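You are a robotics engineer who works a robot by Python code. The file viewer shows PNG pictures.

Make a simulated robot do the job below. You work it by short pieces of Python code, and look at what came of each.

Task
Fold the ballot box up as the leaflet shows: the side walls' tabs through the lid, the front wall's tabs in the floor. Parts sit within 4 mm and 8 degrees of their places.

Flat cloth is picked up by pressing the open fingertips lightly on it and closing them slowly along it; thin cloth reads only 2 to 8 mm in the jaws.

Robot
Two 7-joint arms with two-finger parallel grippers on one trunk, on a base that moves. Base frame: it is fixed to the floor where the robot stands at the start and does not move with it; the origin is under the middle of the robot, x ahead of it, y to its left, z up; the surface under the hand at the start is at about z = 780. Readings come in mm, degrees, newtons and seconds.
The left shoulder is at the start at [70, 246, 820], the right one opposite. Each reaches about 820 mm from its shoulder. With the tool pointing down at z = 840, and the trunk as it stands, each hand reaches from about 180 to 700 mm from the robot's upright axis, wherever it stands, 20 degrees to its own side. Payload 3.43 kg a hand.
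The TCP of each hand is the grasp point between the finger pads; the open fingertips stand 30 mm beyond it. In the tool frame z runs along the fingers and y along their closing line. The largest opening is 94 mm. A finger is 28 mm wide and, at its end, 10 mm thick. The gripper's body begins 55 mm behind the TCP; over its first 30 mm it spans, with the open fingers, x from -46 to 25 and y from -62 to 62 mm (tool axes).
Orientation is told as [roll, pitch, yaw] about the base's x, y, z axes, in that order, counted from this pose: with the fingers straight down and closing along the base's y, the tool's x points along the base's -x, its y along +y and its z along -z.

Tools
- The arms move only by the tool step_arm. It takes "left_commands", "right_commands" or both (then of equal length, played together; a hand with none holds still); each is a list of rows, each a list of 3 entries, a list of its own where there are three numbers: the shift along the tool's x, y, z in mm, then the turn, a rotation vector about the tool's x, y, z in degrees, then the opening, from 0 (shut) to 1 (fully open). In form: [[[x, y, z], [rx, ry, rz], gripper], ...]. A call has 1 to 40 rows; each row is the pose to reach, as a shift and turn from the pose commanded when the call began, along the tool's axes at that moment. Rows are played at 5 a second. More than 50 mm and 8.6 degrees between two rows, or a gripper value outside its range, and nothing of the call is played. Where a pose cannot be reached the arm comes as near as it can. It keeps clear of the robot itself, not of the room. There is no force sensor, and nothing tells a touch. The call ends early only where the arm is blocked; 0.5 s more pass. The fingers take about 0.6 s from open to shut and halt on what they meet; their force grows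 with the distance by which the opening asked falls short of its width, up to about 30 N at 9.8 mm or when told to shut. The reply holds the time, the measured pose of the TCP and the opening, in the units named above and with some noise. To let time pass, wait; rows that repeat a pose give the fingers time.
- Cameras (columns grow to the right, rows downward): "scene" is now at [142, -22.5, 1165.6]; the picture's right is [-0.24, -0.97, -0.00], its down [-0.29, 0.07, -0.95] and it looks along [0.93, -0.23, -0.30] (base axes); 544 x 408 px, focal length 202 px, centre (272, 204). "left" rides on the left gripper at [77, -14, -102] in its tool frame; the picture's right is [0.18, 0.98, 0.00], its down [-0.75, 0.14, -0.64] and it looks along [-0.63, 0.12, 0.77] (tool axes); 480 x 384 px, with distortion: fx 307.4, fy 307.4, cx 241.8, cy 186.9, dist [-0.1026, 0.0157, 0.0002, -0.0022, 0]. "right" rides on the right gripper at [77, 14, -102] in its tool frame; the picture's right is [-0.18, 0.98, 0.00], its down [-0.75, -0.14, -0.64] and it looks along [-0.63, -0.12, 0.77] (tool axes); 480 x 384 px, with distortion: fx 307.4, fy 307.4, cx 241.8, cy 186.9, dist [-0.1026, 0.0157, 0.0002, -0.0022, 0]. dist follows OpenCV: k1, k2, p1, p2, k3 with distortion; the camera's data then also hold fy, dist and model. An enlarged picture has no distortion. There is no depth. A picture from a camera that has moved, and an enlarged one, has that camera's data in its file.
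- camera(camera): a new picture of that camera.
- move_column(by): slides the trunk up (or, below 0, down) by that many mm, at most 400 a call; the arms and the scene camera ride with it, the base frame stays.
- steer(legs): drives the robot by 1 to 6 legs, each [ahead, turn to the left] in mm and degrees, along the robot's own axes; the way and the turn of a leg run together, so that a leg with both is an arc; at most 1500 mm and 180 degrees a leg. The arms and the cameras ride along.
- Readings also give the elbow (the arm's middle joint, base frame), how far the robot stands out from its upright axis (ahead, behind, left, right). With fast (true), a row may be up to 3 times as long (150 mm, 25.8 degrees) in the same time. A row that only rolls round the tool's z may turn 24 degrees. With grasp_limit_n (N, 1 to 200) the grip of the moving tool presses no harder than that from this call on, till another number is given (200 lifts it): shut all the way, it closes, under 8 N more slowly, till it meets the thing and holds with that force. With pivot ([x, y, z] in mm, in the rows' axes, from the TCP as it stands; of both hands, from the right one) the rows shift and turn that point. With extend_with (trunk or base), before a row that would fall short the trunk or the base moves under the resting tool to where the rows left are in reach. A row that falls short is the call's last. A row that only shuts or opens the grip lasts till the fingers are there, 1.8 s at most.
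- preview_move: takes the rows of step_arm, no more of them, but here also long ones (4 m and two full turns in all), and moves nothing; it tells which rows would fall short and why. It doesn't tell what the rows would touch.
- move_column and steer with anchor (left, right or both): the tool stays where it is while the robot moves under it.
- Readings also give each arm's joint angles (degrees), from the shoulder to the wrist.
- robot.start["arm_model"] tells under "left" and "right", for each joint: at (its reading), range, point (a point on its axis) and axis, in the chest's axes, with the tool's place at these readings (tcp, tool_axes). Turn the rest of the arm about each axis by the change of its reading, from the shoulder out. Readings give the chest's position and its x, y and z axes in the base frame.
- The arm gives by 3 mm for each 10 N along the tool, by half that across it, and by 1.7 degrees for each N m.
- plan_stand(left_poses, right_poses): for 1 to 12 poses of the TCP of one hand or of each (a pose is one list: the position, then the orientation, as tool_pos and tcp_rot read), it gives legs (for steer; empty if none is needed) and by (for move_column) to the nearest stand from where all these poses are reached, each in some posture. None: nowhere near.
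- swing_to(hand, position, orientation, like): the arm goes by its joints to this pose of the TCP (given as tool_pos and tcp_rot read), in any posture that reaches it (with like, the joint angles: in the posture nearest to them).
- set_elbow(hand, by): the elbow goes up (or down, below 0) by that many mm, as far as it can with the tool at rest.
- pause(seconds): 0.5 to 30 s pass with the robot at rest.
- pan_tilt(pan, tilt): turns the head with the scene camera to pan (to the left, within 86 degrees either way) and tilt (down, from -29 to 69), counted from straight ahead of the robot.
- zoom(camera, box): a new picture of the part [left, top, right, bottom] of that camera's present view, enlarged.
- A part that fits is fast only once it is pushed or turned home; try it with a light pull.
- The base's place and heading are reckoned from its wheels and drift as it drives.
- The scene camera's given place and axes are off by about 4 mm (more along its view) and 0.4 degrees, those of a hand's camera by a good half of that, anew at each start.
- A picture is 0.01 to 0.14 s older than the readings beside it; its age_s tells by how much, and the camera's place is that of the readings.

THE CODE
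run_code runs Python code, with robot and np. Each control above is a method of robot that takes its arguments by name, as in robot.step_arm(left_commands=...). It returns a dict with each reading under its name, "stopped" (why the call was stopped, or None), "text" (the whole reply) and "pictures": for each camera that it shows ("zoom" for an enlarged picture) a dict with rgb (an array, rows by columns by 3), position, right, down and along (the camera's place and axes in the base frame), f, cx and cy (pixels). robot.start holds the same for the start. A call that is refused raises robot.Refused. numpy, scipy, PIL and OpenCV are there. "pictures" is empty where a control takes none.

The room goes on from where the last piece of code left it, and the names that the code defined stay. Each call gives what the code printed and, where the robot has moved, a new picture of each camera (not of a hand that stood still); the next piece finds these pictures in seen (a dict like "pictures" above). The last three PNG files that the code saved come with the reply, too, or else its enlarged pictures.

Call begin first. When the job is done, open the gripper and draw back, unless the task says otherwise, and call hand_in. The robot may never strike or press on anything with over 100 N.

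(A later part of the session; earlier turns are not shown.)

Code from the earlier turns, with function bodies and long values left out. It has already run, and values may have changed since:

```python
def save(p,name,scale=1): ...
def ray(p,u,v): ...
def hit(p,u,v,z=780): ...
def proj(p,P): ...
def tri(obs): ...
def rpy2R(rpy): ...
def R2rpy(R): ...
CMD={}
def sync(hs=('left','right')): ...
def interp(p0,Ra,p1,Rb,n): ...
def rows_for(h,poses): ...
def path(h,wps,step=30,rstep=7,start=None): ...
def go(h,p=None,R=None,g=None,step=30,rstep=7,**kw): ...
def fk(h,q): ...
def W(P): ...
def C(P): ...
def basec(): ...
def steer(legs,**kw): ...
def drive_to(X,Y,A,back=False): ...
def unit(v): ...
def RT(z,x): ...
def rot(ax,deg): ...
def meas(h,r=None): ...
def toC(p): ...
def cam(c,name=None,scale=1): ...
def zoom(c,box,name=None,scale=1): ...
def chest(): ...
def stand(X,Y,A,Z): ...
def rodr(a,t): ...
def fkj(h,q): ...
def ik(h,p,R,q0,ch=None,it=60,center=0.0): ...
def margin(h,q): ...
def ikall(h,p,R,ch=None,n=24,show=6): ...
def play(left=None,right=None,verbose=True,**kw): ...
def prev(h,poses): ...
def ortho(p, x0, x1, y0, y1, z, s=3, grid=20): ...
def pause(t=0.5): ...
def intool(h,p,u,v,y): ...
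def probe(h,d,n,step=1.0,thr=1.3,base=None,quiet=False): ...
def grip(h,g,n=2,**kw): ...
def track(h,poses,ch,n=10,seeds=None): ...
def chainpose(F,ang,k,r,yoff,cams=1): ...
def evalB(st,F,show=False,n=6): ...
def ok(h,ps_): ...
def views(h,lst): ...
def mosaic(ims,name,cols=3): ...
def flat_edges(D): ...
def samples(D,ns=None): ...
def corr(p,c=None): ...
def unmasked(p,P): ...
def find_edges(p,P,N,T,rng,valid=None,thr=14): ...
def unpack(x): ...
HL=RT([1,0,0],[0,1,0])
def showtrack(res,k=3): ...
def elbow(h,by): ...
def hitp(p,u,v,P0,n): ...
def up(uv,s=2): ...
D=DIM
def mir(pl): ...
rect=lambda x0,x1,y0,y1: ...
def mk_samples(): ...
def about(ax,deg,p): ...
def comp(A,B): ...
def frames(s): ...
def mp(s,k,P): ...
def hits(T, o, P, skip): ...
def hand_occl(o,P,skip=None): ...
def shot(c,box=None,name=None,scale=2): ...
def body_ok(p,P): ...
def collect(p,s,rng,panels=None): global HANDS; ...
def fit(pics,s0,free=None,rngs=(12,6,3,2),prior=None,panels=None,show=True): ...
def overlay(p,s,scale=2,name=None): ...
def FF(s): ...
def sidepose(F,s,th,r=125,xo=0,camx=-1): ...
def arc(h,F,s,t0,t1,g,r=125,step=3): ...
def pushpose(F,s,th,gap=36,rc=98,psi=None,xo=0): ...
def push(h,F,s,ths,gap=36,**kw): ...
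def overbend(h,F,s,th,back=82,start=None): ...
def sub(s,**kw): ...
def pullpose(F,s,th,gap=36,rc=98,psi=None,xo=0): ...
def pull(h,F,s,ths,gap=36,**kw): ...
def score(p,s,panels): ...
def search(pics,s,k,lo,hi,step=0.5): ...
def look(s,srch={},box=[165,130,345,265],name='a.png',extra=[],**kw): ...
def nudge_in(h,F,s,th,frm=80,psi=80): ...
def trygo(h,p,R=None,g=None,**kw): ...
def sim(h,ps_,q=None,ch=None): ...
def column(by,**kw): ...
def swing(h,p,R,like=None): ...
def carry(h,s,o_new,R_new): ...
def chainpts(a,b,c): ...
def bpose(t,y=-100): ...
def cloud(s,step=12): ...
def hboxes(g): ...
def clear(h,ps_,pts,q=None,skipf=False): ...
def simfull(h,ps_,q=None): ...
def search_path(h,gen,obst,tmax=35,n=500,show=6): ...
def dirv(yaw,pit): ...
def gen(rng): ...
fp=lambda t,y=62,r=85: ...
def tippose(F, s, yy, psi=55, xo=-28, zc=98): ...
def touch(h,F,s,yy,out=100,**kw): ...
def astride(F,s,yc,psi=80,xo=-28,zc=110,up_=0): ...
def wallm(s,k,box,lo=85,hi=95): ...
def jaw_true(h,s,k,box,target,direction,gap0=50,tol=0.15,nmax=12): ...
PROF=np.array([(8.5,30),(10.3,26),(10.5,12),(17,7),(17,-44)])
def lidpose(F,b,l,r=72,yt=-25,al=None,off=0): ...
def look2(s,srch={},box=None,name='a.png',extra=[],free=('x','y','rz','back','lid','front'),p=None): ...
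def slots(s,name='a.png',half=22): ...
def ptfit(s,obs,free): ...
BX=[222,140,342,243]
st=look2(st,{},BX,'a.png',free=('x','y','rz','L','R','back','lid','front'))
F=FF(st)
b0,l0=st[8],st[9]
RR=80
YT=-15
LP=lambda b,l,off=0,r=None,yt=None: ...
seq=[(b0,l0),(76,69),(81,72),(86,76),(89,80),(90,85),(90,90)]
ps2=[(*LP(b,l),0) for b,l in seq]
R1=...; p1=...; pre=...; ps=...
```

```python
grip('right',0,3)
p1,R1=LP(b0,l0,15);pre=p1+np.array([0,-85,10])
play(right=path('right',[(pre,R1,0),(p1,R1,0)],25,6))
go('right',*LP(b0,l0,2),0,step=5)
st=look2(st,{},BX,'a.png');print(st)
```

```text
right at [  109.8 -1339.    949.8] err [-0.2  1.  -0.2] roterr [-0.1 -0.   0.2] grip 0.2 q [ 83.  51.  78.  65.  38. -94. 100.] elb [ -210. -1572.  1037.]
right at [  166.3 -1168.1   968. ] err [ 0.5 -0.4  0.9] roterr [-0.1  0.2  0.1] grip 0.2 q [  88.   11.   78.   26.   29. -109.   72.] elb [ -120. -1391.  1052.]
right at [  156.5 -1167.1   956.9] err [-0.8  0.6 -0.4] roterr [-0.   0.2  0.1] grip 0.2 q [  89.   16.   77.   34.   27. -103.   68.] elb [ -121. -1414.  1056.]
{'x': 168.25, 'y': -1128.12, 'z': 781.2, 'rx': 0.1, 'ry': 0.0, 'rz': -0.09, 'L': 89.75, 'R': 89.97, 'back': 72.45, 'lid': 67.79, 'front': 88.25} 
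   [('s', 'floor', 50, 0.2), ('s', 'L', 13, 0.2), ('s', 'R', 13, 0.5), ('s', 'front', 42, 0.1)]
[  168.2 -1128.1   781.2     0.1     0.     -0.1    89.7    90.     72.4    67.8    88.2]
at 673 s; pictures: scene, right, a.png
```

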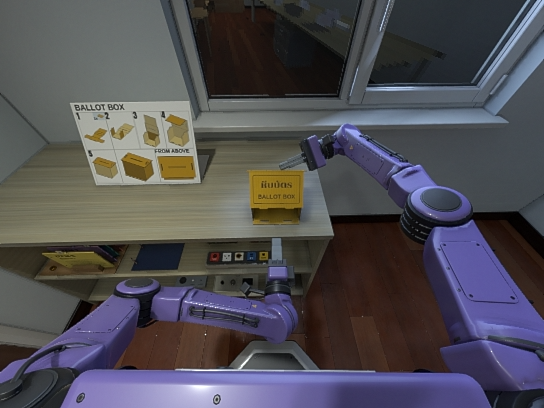

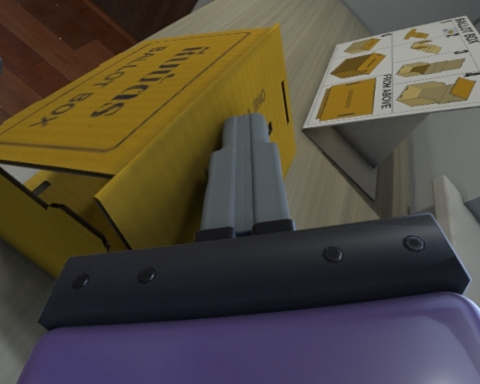

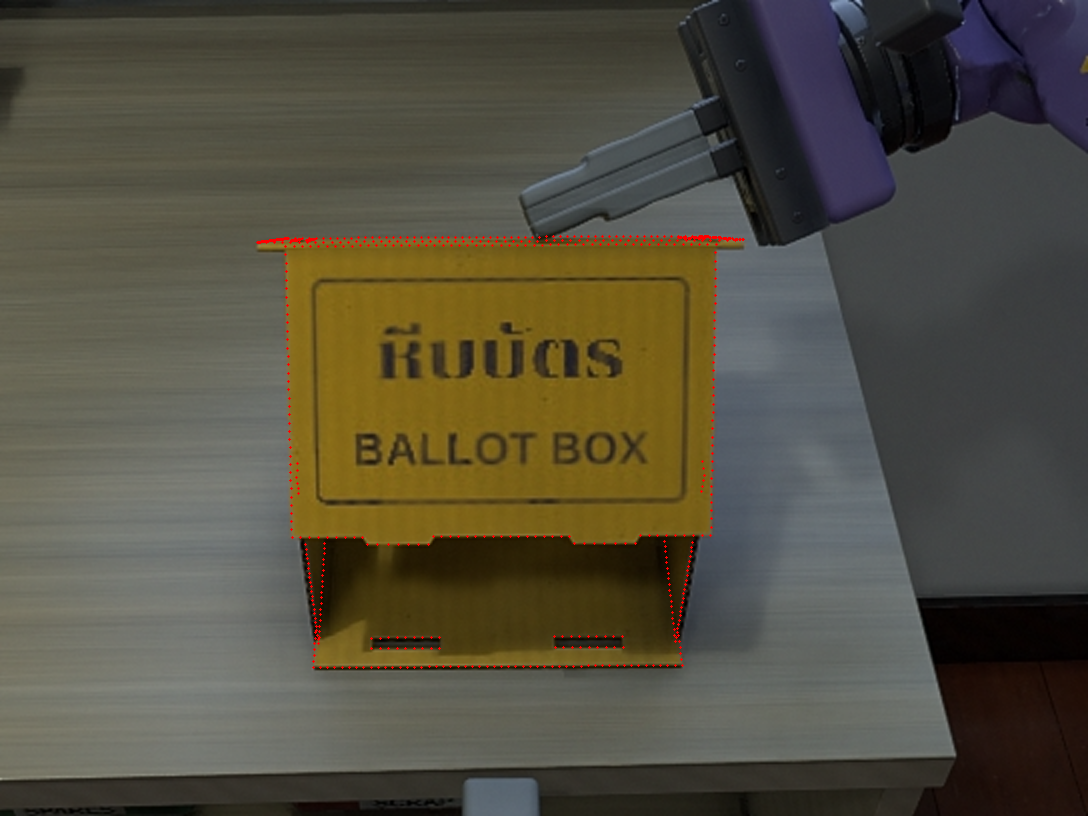

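```python
def lidgo(seq,step=4,**kw):
    play(right=path('right',[(*LP(b,l,**kw),0) for b,l in seq],step,3))
lidgo([(76,69),(81,72)])
st=look2(sub(st,back=81,lid=73.5),{'front':(80,100)},BX,'a.png');print(st)
```

```text
right at [  123.  -1163.9   948.6] err [-1.8  2.   0.4] roterr [-0.3  0.  -0. ] grip 0.2 q [ 93.  28.  76.  60.  11. -84.  52.] elb [ -139. -1472.  1075.]
{'x': 165.24, 'y': -1127.51, 'z': 781.2, 'rx': 0.1, 'ry': 0.0, 'rz': -0.29, 'L': 89.75, 'R': 89.97, 'back': 82.09, 'lid': 72.57, 'front': 87.43} 
   [('s', 'floor', 50, 0.2), ('s', 'L', 3, 0.3), ('s', 'R', 3, 0.9), ('s', 'lid', 61, 0.1), ('s', 'front', 42, 0.2)]
[  165.2 -1127.5   781.2     0.1     0.     -0.3    89.7    90.     82.1    72.6    87.4]
at 676 s; pictures: scene, right, a.png
```

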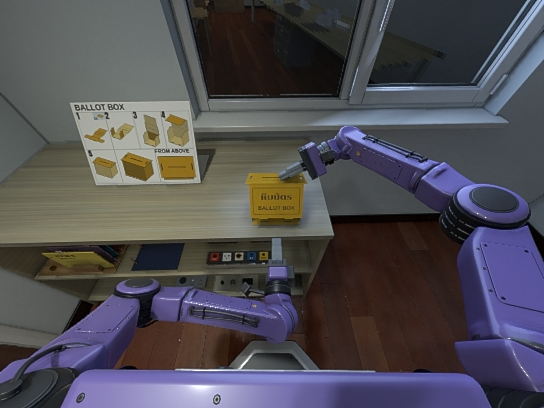

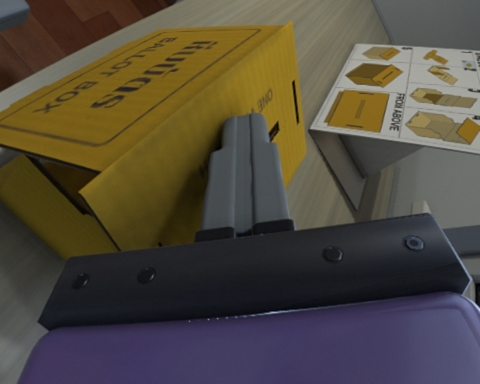

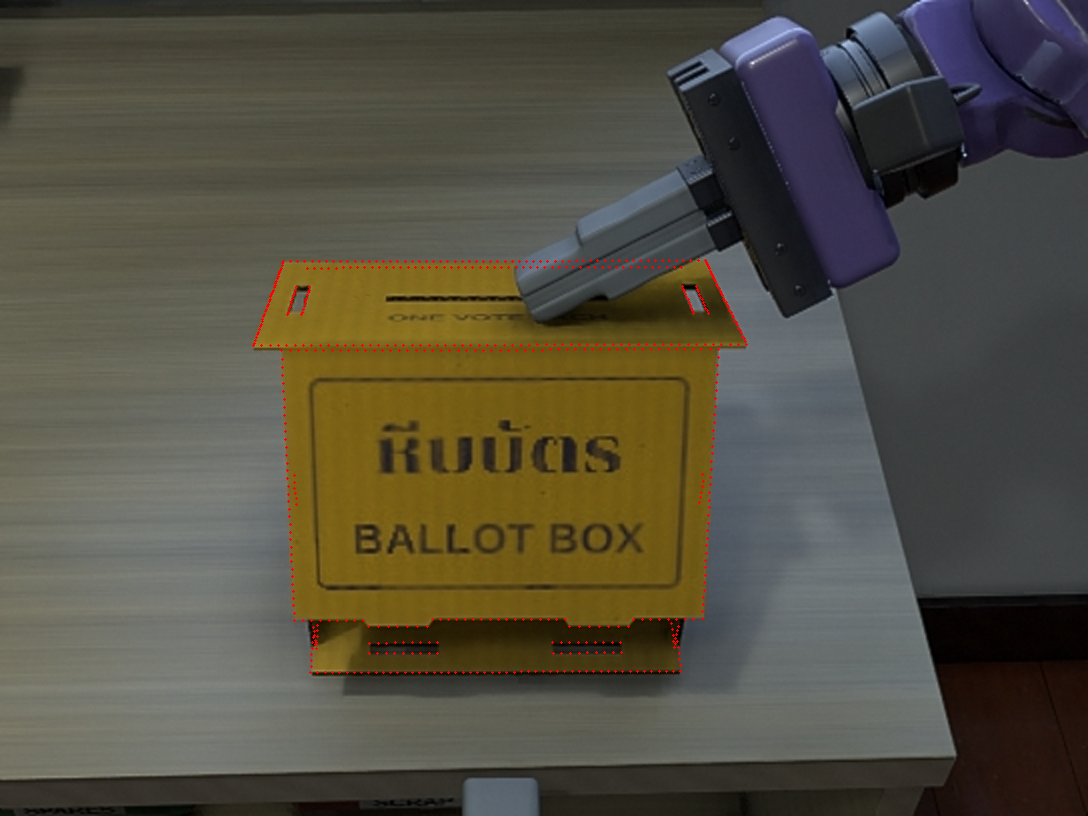

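```python
F=FF(st)
lidgo([(85,76)])
st=look2(sub(st,back=85,lid=77),{},BX,'a.png');print(st)
slots(st,'b.png',16)
```

```text
right at [  106.7 -1164.2   939.4] err [ 0.2  0.9 -0.7] roterr [-0.2  0.2  0. ] grip 0.2 q [ 93.  33.  77.  70.   3. -73.  43.] elb [ -151. -1497.  1082.]
{'x': 164.39, 'y': -1127.65, 'z': 781.2, 'rx': 0.1, 'ry': 0.0, 'rz': -0.3, 'L': 89.75, 'R': 89.97, 'back': 86.28, 'lid': 77.33, 'front': 86.48} 
   [('s', 'floor', 32, 0.1), ('s', 'lid', 52, 0.1), ('s', 'front', 41, 0.2)]
[  164.4 -1127.6   781.2     0.1     0.     -0.3    89.7    90.     86.3    77.3    86.5]
at 677 s; pictures: scene, right, a.png, b.png
```

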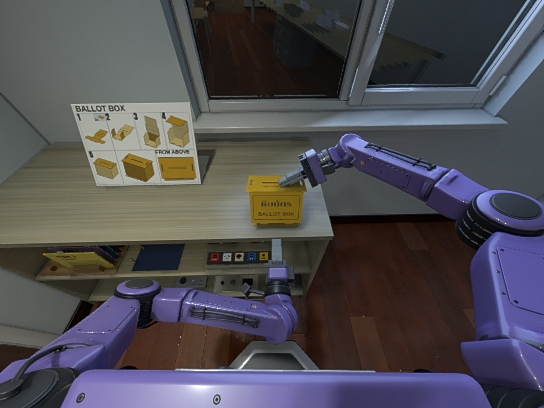

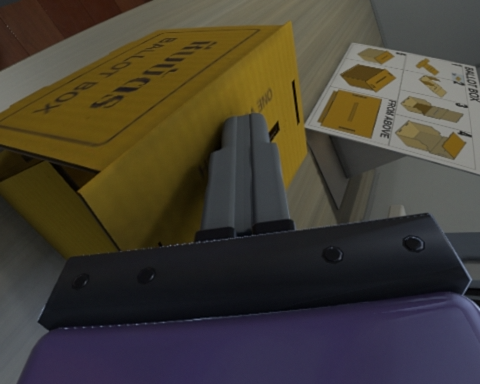

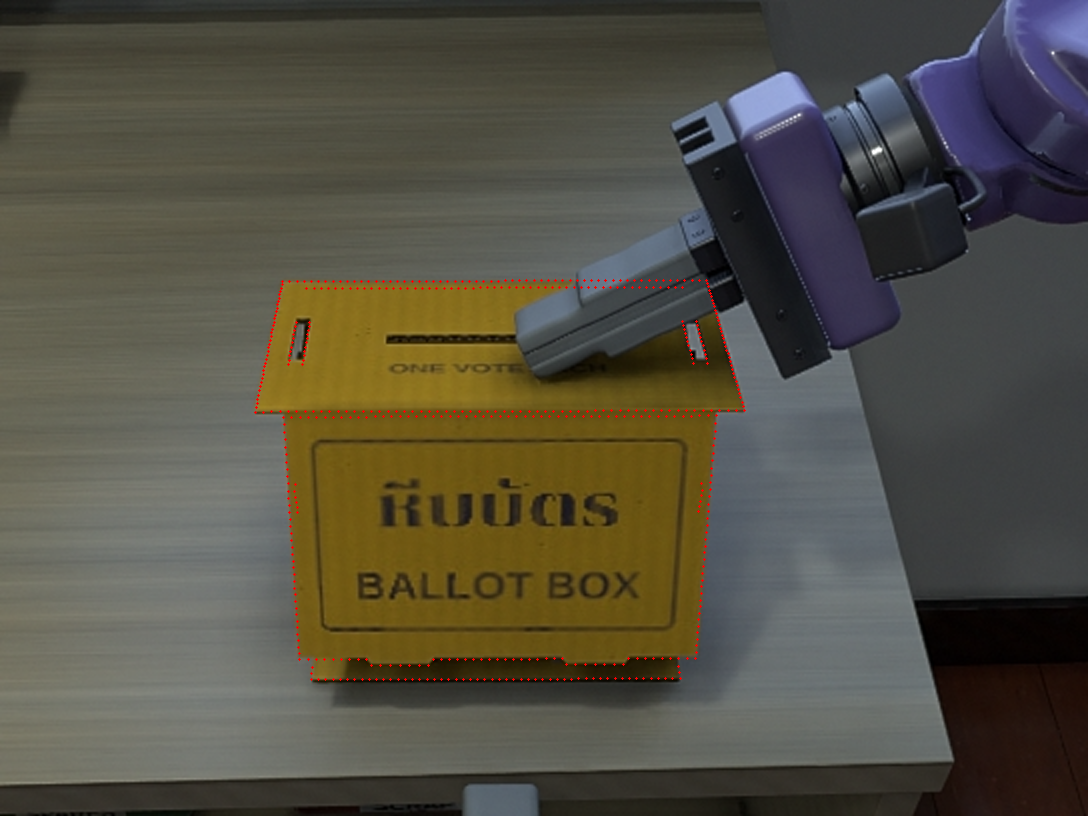

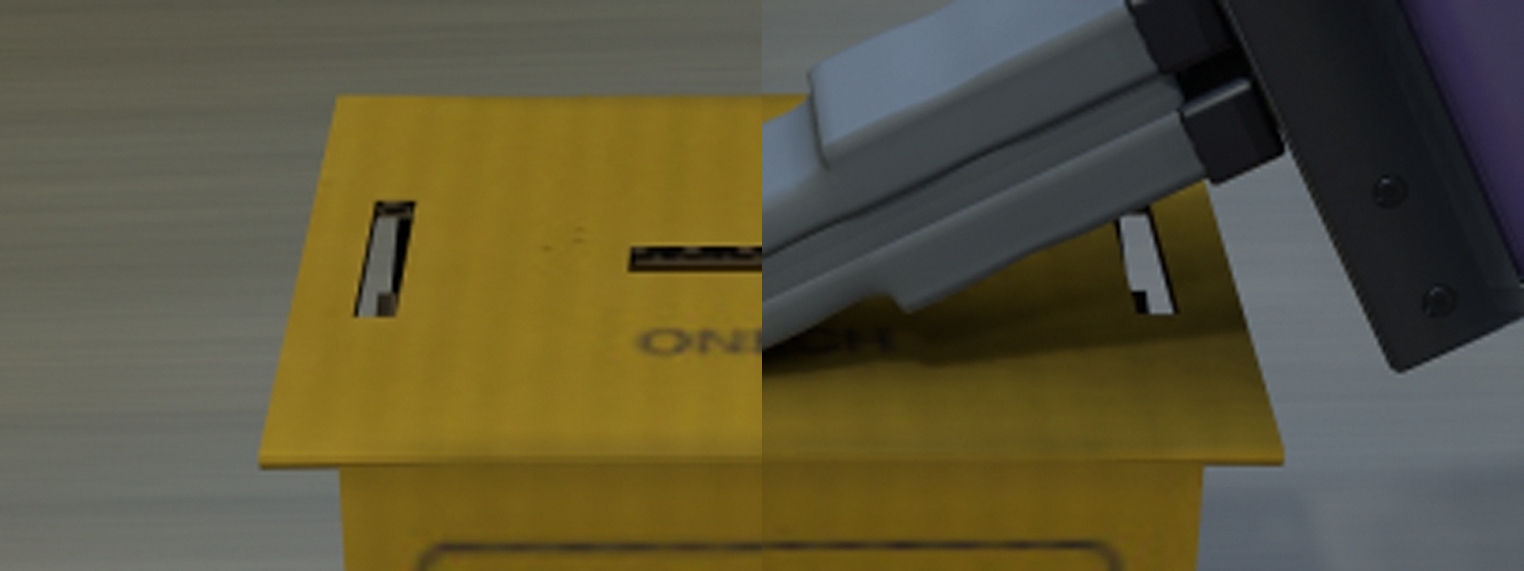

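```python
F=FF(st)
lidgo([(88,78.5)],3)
st=look2(sub(st,back=89,lid=80),{},BX,'a.png');print(st)
slots(st,'b.png',16)
```

```text
right at [   94.6 -1163.8   933.6] err [-1.   1.4 -0.1] roterr [-0.2  0.   0.1] grip 0.2 q [ 92.  37.  79.  77.  -3. -67.  38.] elb [ -164. -1516.  1075.]
{'x': 163.45, 'y': -1127.74, 'z': 781.2, 'rx': 0.1, 'ry': 0.0, 'rz': -0.33, 'L': 89.75, 'R': 89.97, 'back': 89.2, 'lid': 79.2, 'front': 86.02} 
   [('s', 'floor', 3, 0.1), ('s', 'L', 1, 1.8), ('s', 'R', 2, 0.6), ('s', 'lid', 45, 0.2), ('s', 'front', 40, 0.1)]
[  163.5 -1127.7   781.2     0.1     0.     -0.3    89.7    90.     89.2    79.2    86. ]
at 678 s; pictures: scene, right, a.png, b.png
```

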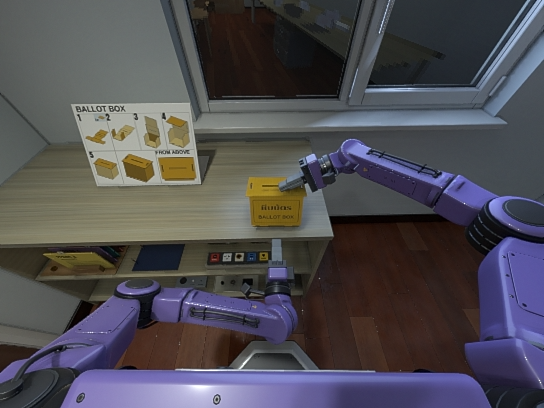

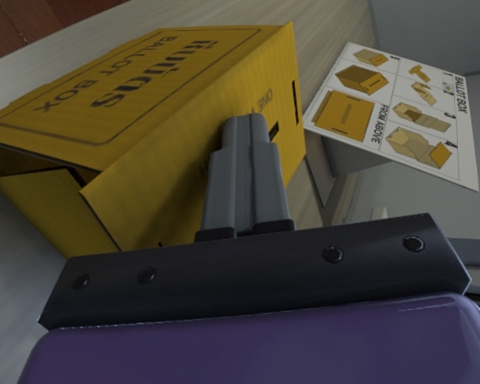

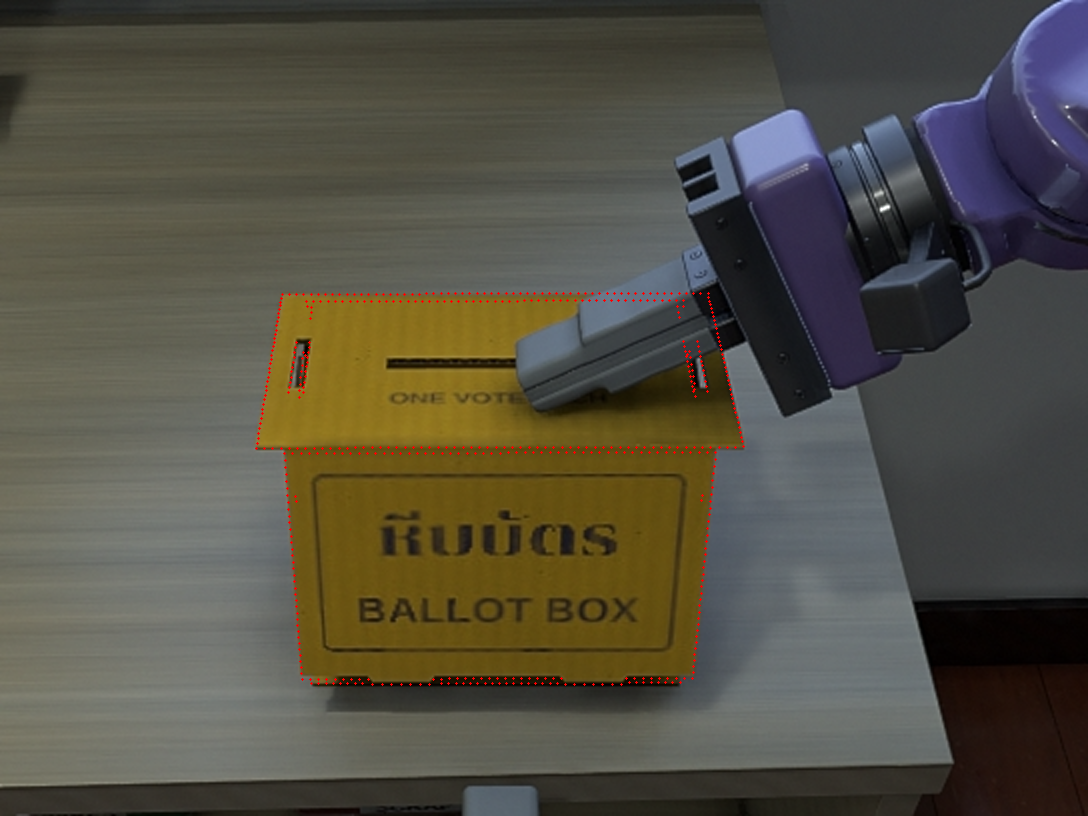

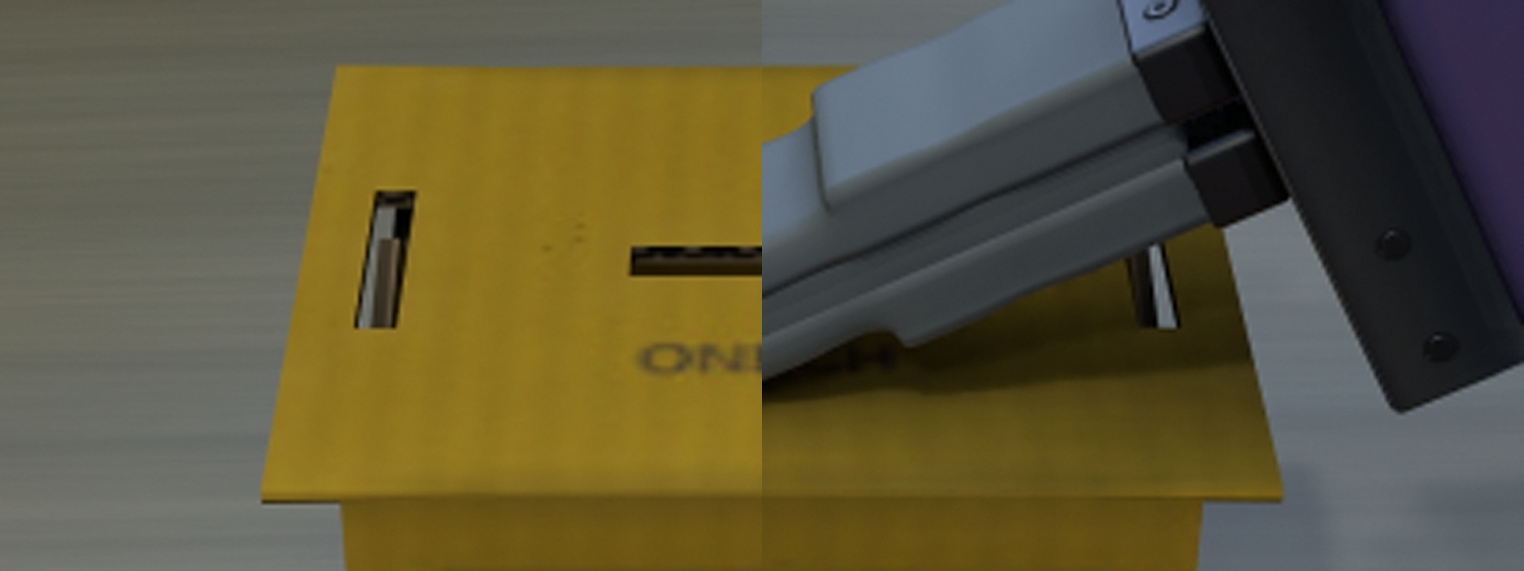

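```python
trygo('left',[-22,-1127,832],HL,0,step=20)
trygo('left',[20,-1127,832],HL,0,step=4)
st=look2(sub(st,front=98),{'front':(88,104)},BX,'a.png');print(st)
p=shot('left',None,'l.png',2)
```

```text
left at [  -22.2 -1126.6   832.7] err [-0.2  0.4  0.7] roterr [ 0.1 -0.3 -0.1] grip 0.2 q [ 46.  21.  83. 111. -86. 118. 144.] elb [-197. -794.  877.]
left at [   19.7 -1126.7   830. ] err [-0.3  0.3 -2. ] roterr [ 0.1 -0.2 -0.1] grip 0.2 q [ 50.  21.  85. 107. -78. 111. 150.] elb [-184. -795.  888.]
{'x': 166.12, 'y': -1128.27, 'z': 781.2, 'rx': 0.1, 'ry': 0.0, 'rz': -0.88, 'L': 89.75, 'R': 89.97, 'back': 89.95, 'lid': 78.89, 'front': 96.57} 
   [('s', 'floor', 35, 0.2), ('s', 'L', 2, 1.1), ('s', 'R', 2, 0.8), ('s', 'lid', 44, 0.2), ('s', 'front', 40, 0.2)]
[  166.1 -1128.3   781.2     0.1     0.     -0.9    89.7    90.     90.     78.9    96.6]
at 682 s; pictures: scene, left, a.png, l.png
```

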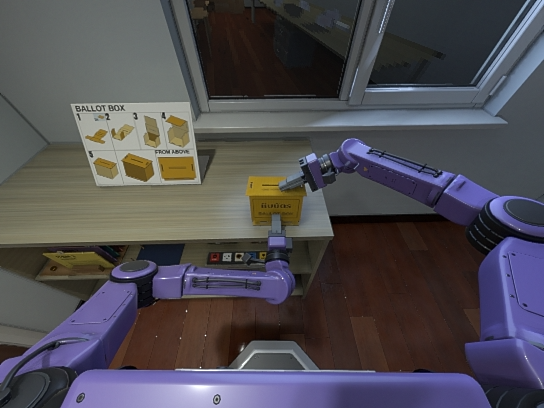

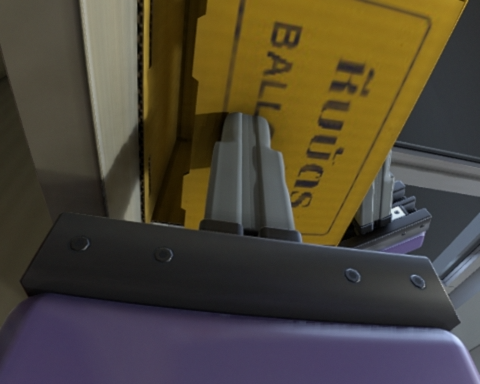

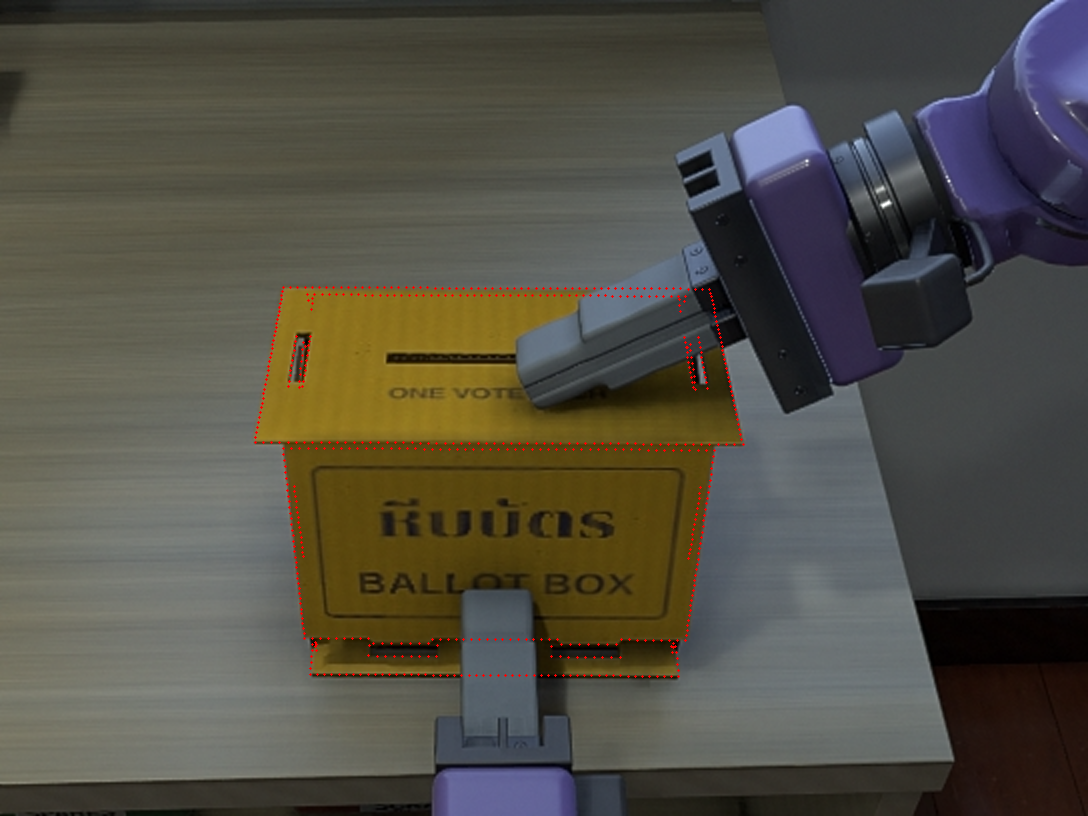

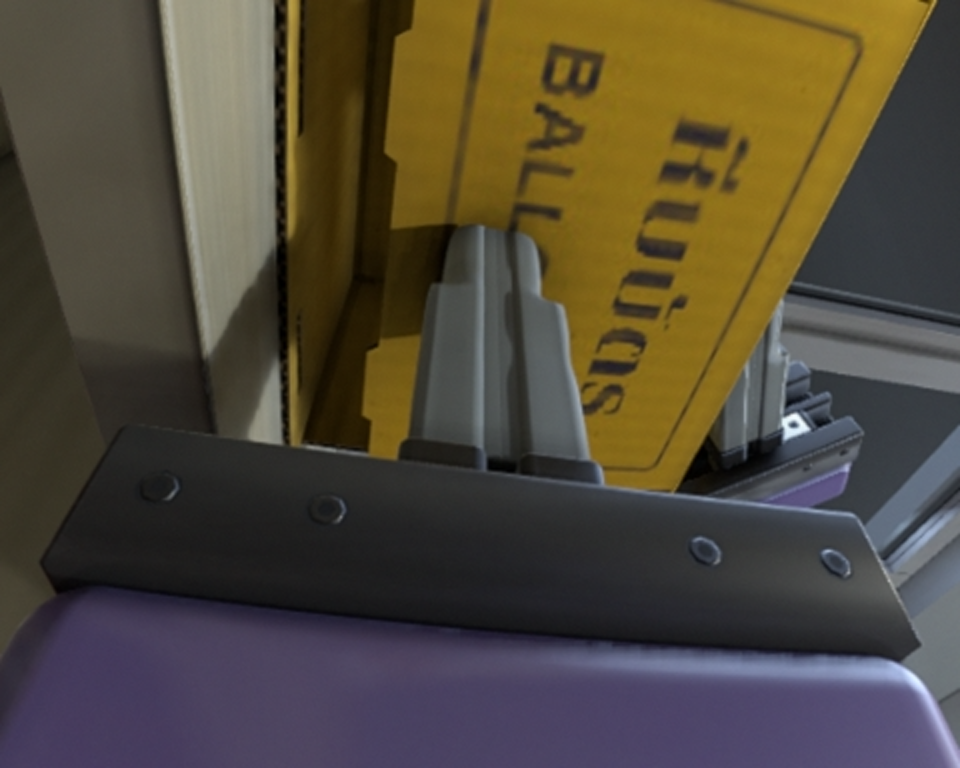

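```python
trygo('left',[0,-1127,832],HL,0,step=4)
st=look2(st,{'front':(84,100)},BX,'a.png');print(st)
```

```text
left at [   -0.1 -1128.4   830.7] err [-0.1 -1.4 -1.3] roterr [ 0.1 -0.2 -0.2] grip 0.2 q [ 48.  21.  84. 109. -82. 115. 148.] elb [-190. -797.  883.]
{'x': 166.07, 'y': -1128.3, 'z': 781.2, 'rx': 0.1, 'ry': 0.0, 'rz': -0.9, 'L': 89.75, 'R': 89.97, 'back': 90.01, 'lid': 78.83, 'front': 96.76} 
   [('s', 'floor', 35, 0.2), ('s', 'L', 2, 1.2), ('s', 'R', 2, 0.9), ('s', 'lid', 44, 0.2), ('s', 'front', 40, 0.2)]
[  166.1 -1128.3   781.2     0.1     0.     -0.9    89.7    90.     90.     78.8    96.8]
at 684 s; pictures: scene, left, a.png
```

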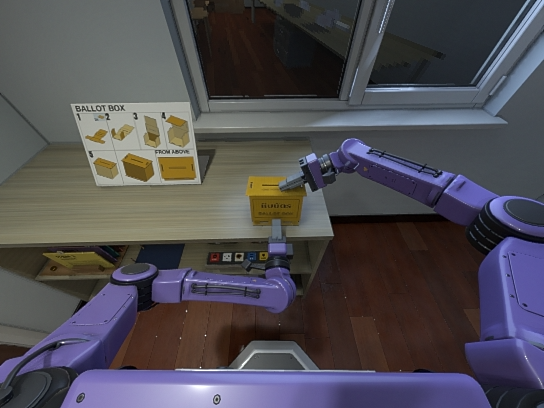

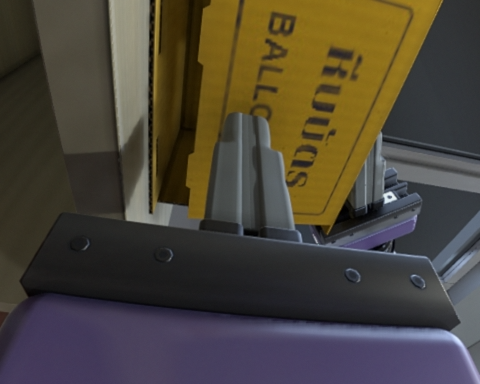

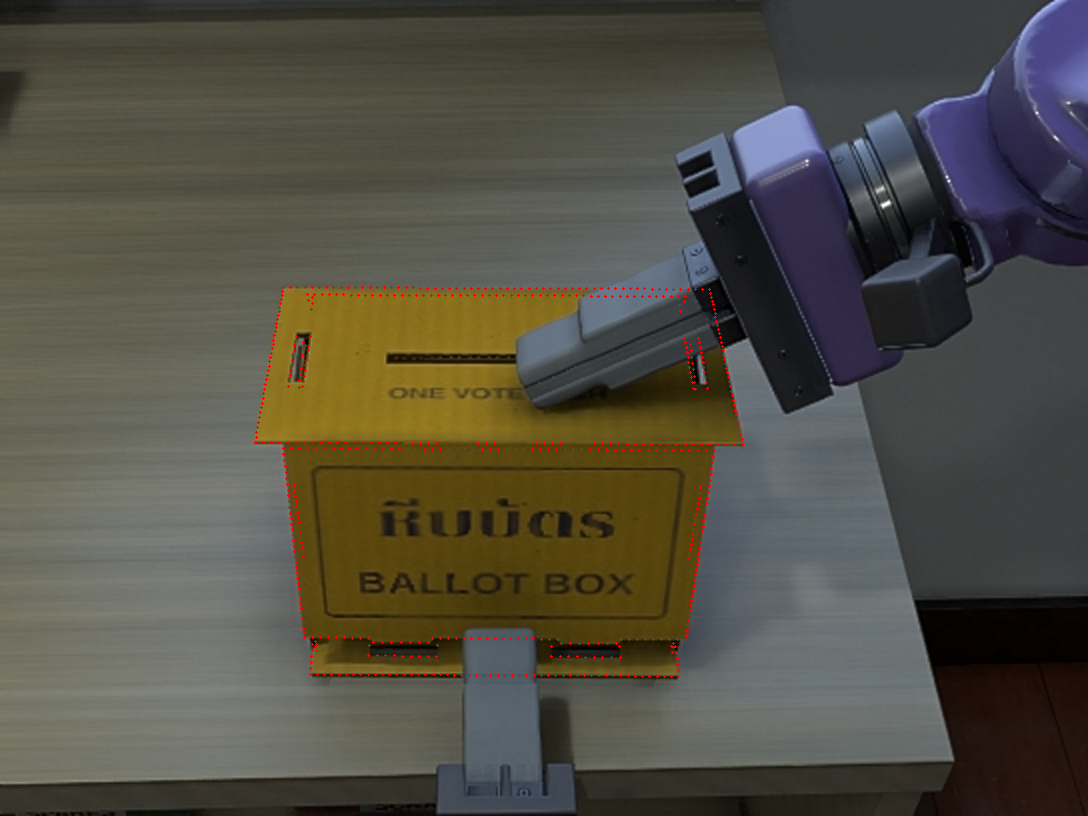

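```python
trygo('left',[-30,-1127,818],HL,0,step=10)
F=FF(st)
print(CMD['right'][0])
for r in (76,77,78,79): print(r,LP(90,77.5,r=r)[0])
RR=77
lidgo([(90,81),(90,84)],2.5)
st=look2(sub(st,lid=85,front=94),{},BX,'a.png');print(st)
slots(st,'b.png',16)
```

```text
left at [  -29.3 -1126.    817.2] err [ 0.7  1.  -0.8] roterr [ 0.1 -0.3 -0.1] grip 0.2 q [ 45.  20.  81. 110. -88. 119. 145.] elb [-199. -798.  870.]
[   95.6 -1165.2   933.7]
76 [   96.2 -1165.1   931.6]
77 [   95.2 -1165.1   931.8]
78 [   94.2 -1165.1   932. ]
79 [   93.3 -1165.1   932.2]
right at [   91.5 -1164.1   924.6] err [0.2 0.9 1. ] roterr [0.2 0.2 0.1] grip 0.2 q [ 91.  40.  79.  82.  -8. -60.  31.] elb [ -169. -1524.  1069.]
{'x': 167.02, 'y': -1128.19, 'z': 781.2, 'rx': 0.1, 'ry': 0.0, 'rz': -0.92, 'L': 89.75, 'R': 89.97, 'back': 89.95, 'lid': 86.29, 'front': 92.37} 
   [('s', 'floor', 34, 0.1), ('s', 'L', 1, 1.2), ('s', 'lid', 41, 0.2), ('s', 'front', 40, 0.2)]
[  167.  -1128.2   781.2     0.1     0.     -0.9    89.7    90.     90.     86.3    92.4]
at 686 s; pictures: scene, right, left, a.png, b.png
```

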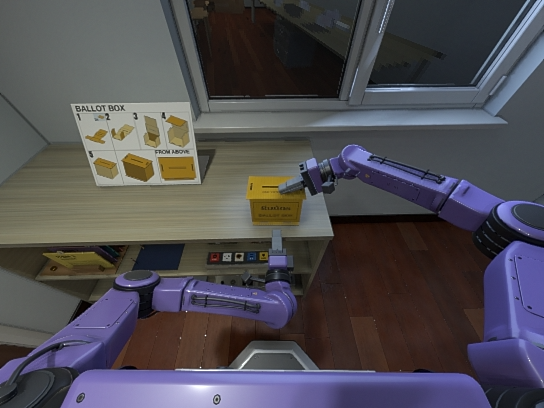

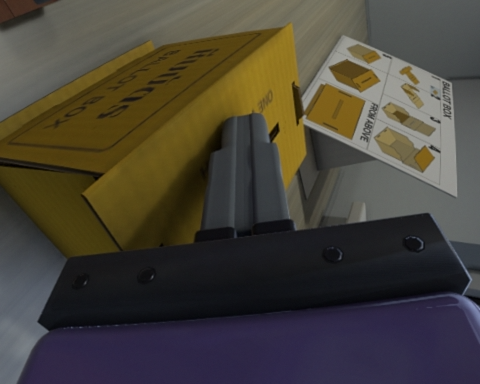

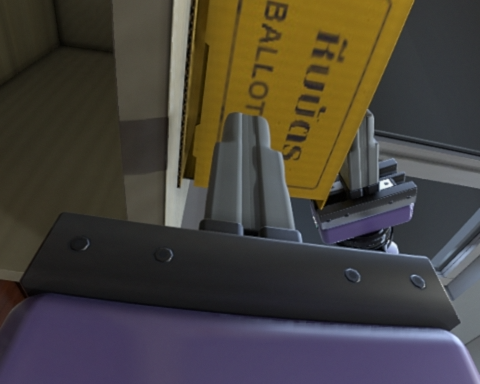

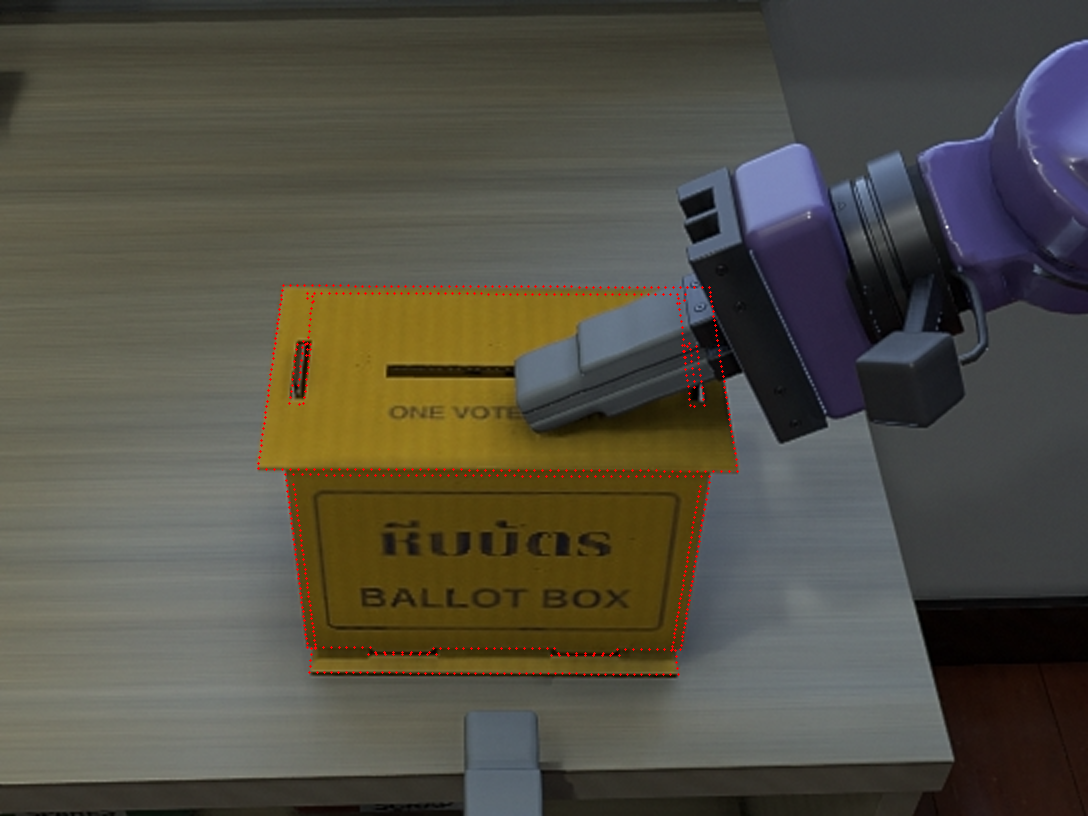

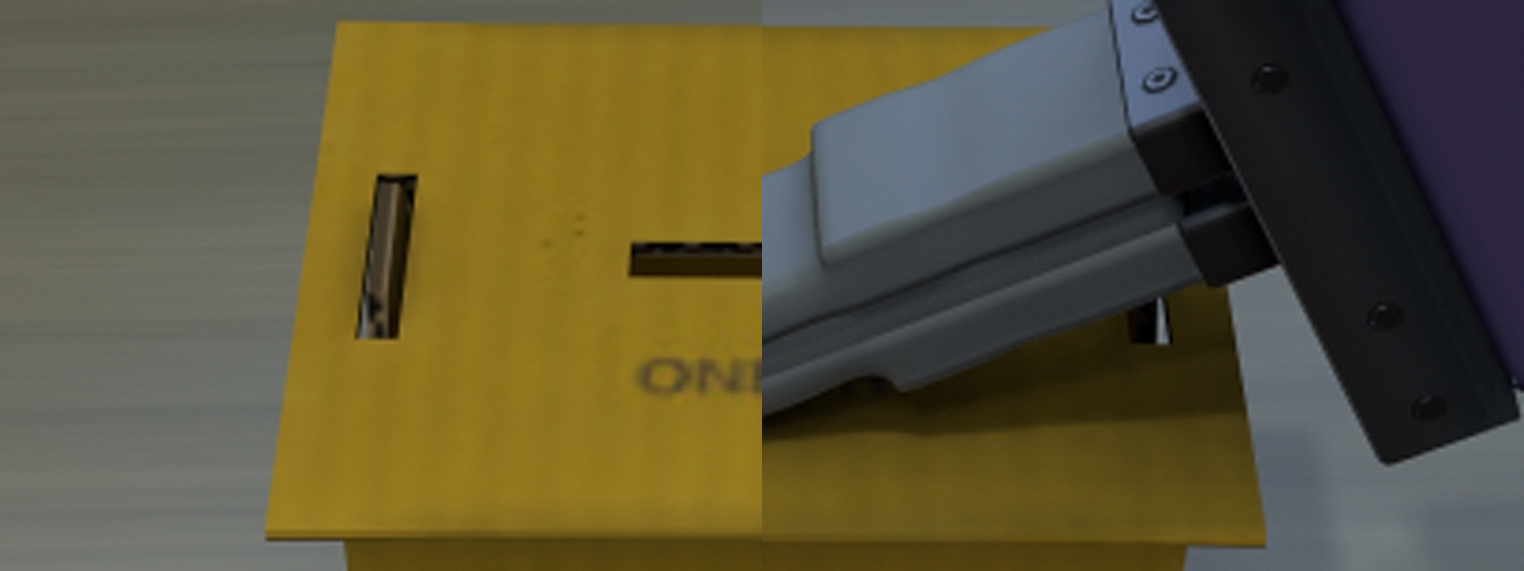

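```python
def gapview(name='a.png'):
    p0=shot('scene');ims=[]
    for y in (40,-40):
        c=proj(p0,mp(st,'floor',[[-109,y,3]]))[0]
        ims.append(shot('scene',[c[0]-14,c[1]-10.5,c[0]+14,c[1]+10.5]))
    p1=shot('left')
    for y in (45,-45):
        c=proj(p1,mp(st,'floor',[[-110,y,3]]))[0]
        hw=45 if y>0 else 36
        c[1]=max(c[1],hw*.8+1)
        p=shot('left',[c[0]-hw,c[1]-hw*.8,c[0]+hw,c[1]+hw*.8])
        im=np.rot90(p['rgb'],1);ims.append(np.clip(im.astype(float)*1.3,0,255).astype(np.uint8))
    mosaic(ims,name,2)
gapview()
```

```text
at 686 s; pictures: a.png
```

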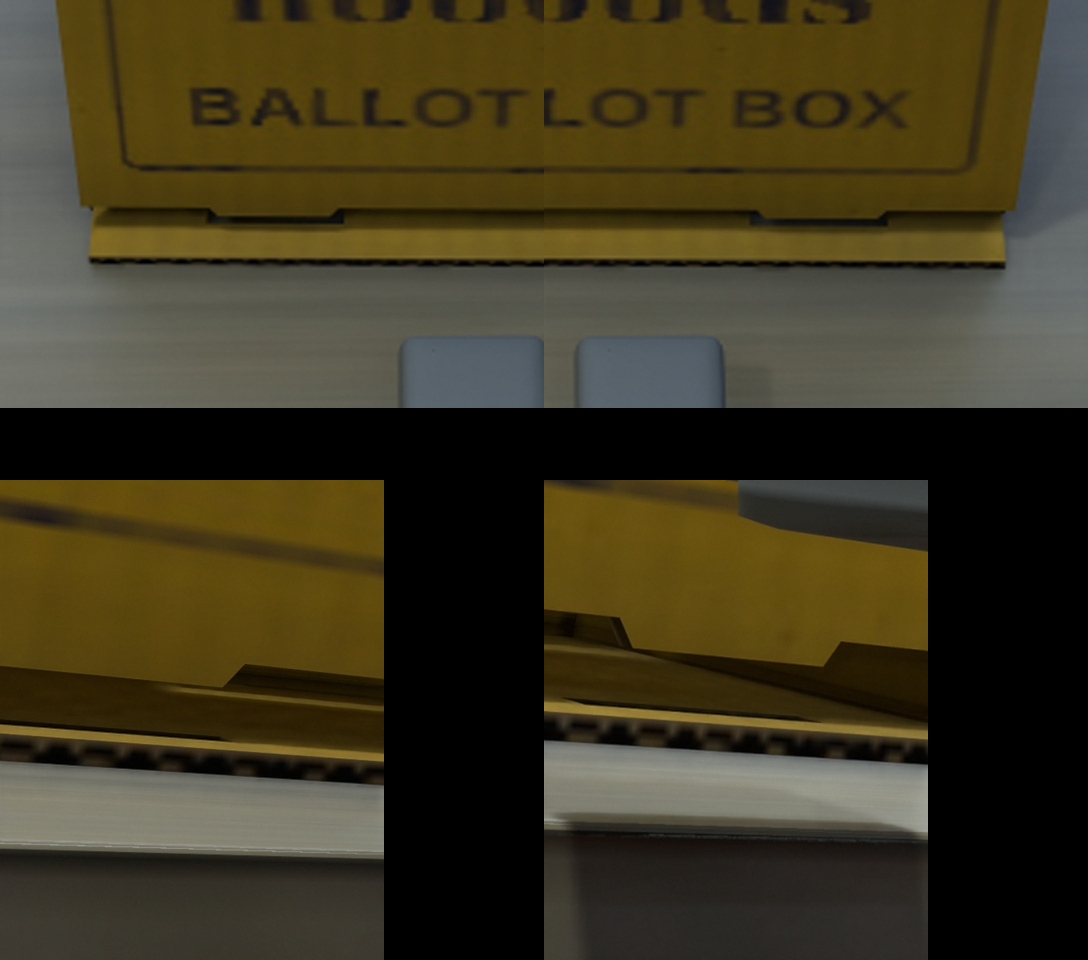

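```python
lidgo([(90,87)],2)
st=look2(sub(st,lid=88.5,front=91),{},BX,None);print(st)
gapview()
```

```text
right at [   89.4 -1164.1   920.8] err [-0.3  0.9  1.1] roterr [-0.1  0.1  0.1] grip 0.2 q [ 90.  41.  79.  84. -10. -57.  28.] elb [ -170. -1529.  1066.]
{'x': 167.1, 'y': -1128.15, 'z': 781.2, 'rx': 0.1, 'ry': 0.0, 'rz': -0.93, 'L': 89.75, 'R': 89.97, 'back': 90.28, 'lid': 89.02, 'front': 92.24} 
   [('s', 'floor', 42, 0.2), ('s', 'L', 1, 1.7), ('s', 'lid', 41, 0.2), ('s', 'front', 38, 0.2)]
[  167.1 -1128.1   781.2     0.1     0.     -0.9    89.7    90.     90.3    89.     92.2]
at 687 s; pictures: scene, right, z.png, a.png
```

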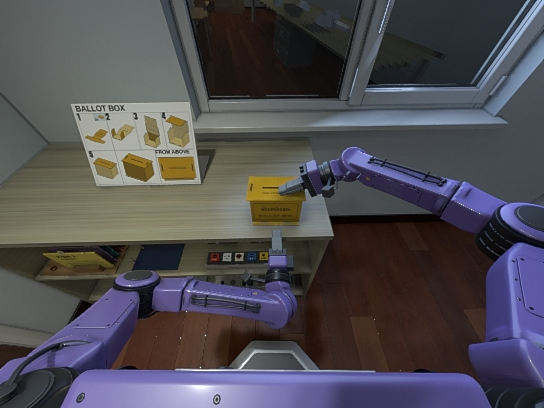

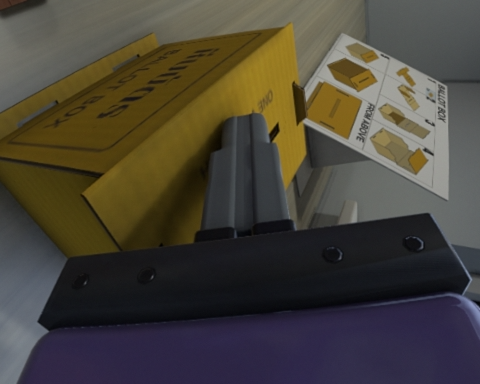

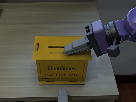

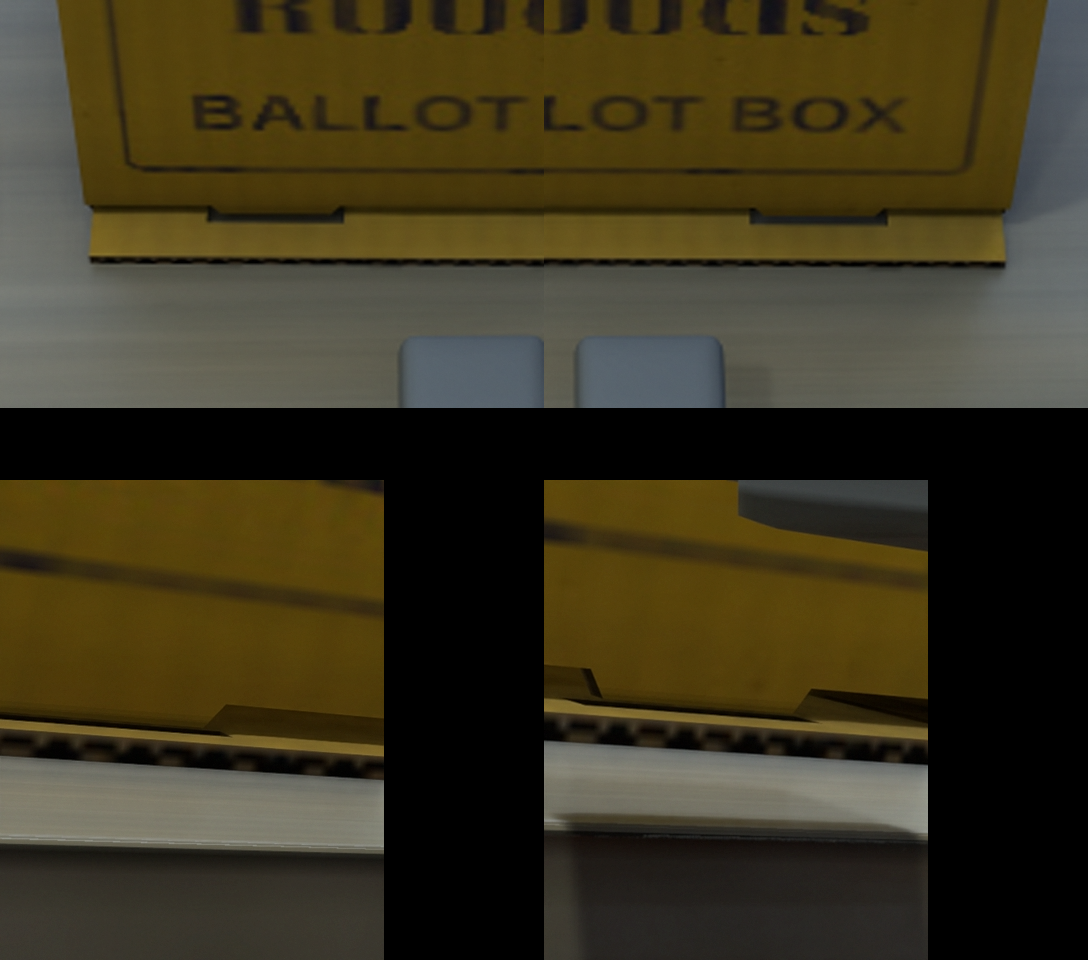

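```python
pz,Rz=LP(90,88.5);print(pz)
def gapz():
    p1=shot('left');c=proj(p1,mp(st,'floor',[[-110,15,3]]))[0];hw=40;c[1]=max(c[1],hw*.8+1)
    p=shot('left',[c[0]-hw,c[1]-hw*.8,c[0]+hw,c[1]+hw*.8])
    im=np.rot90(p['rgb'],1)[120:360];return np.clip(im.astype(float)*1.5,0,255).astype(np.uint8)
ims=[gapz()]
for dz in (0,1.5,3,4.5,6):
    go('right',pz-[0,0,dz],Rz,0,step=1.5);ims.append(gapz())
mosaic(ims,'a.png',3)
```

```text
[   89.1 -1165.    917.7]
right at [   89.6 -1163.4   917.7] err [0.5 1.6 0. ] roterr [0.1 0.3 0.2] grip 0.2 q [ 90.  41.  79.  84. -10. -56.  27.] elb [ -175. -1532.  1066.]
right at [   89.6 -1163.4   917.7] err [0.5 1.6 1.5] roterr [0.1 0.3 0.2] grip 0.2 q [ 90.  41.  79.  85. -10. -56.  27.] elb [ -175. -1533.  1065.]
right at [   88.2 -1163.6   918.5] err [-0.9  1.3  3.8] roterr [ 0.1 -0.   0.1] grip 0.2 q [ 90.  41.  79.  85. -11. -56.  26.] elb [ -175. -1533.  1065.]
right at [   88.2 -1163.6   918.4] err [-0.9  1.3  5.2] roterr [ 0.1 -0.   0.1] grip 0.2 q [ 90.  41.  79.  84. -11. -56.  26.] elb [ -175. -1533.  1065.]
right at [   88.2 -1163.6   918. ] err [-0.9  1.3  6.3] roterr [ 0.3 -0.1  0.2] grip 0.2 q [ 90.  41.  79.  84. -10. -56.  26.] elb [ -173. -1535.  1067.]
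at 690 s; pictures: scene, right, a.png
```

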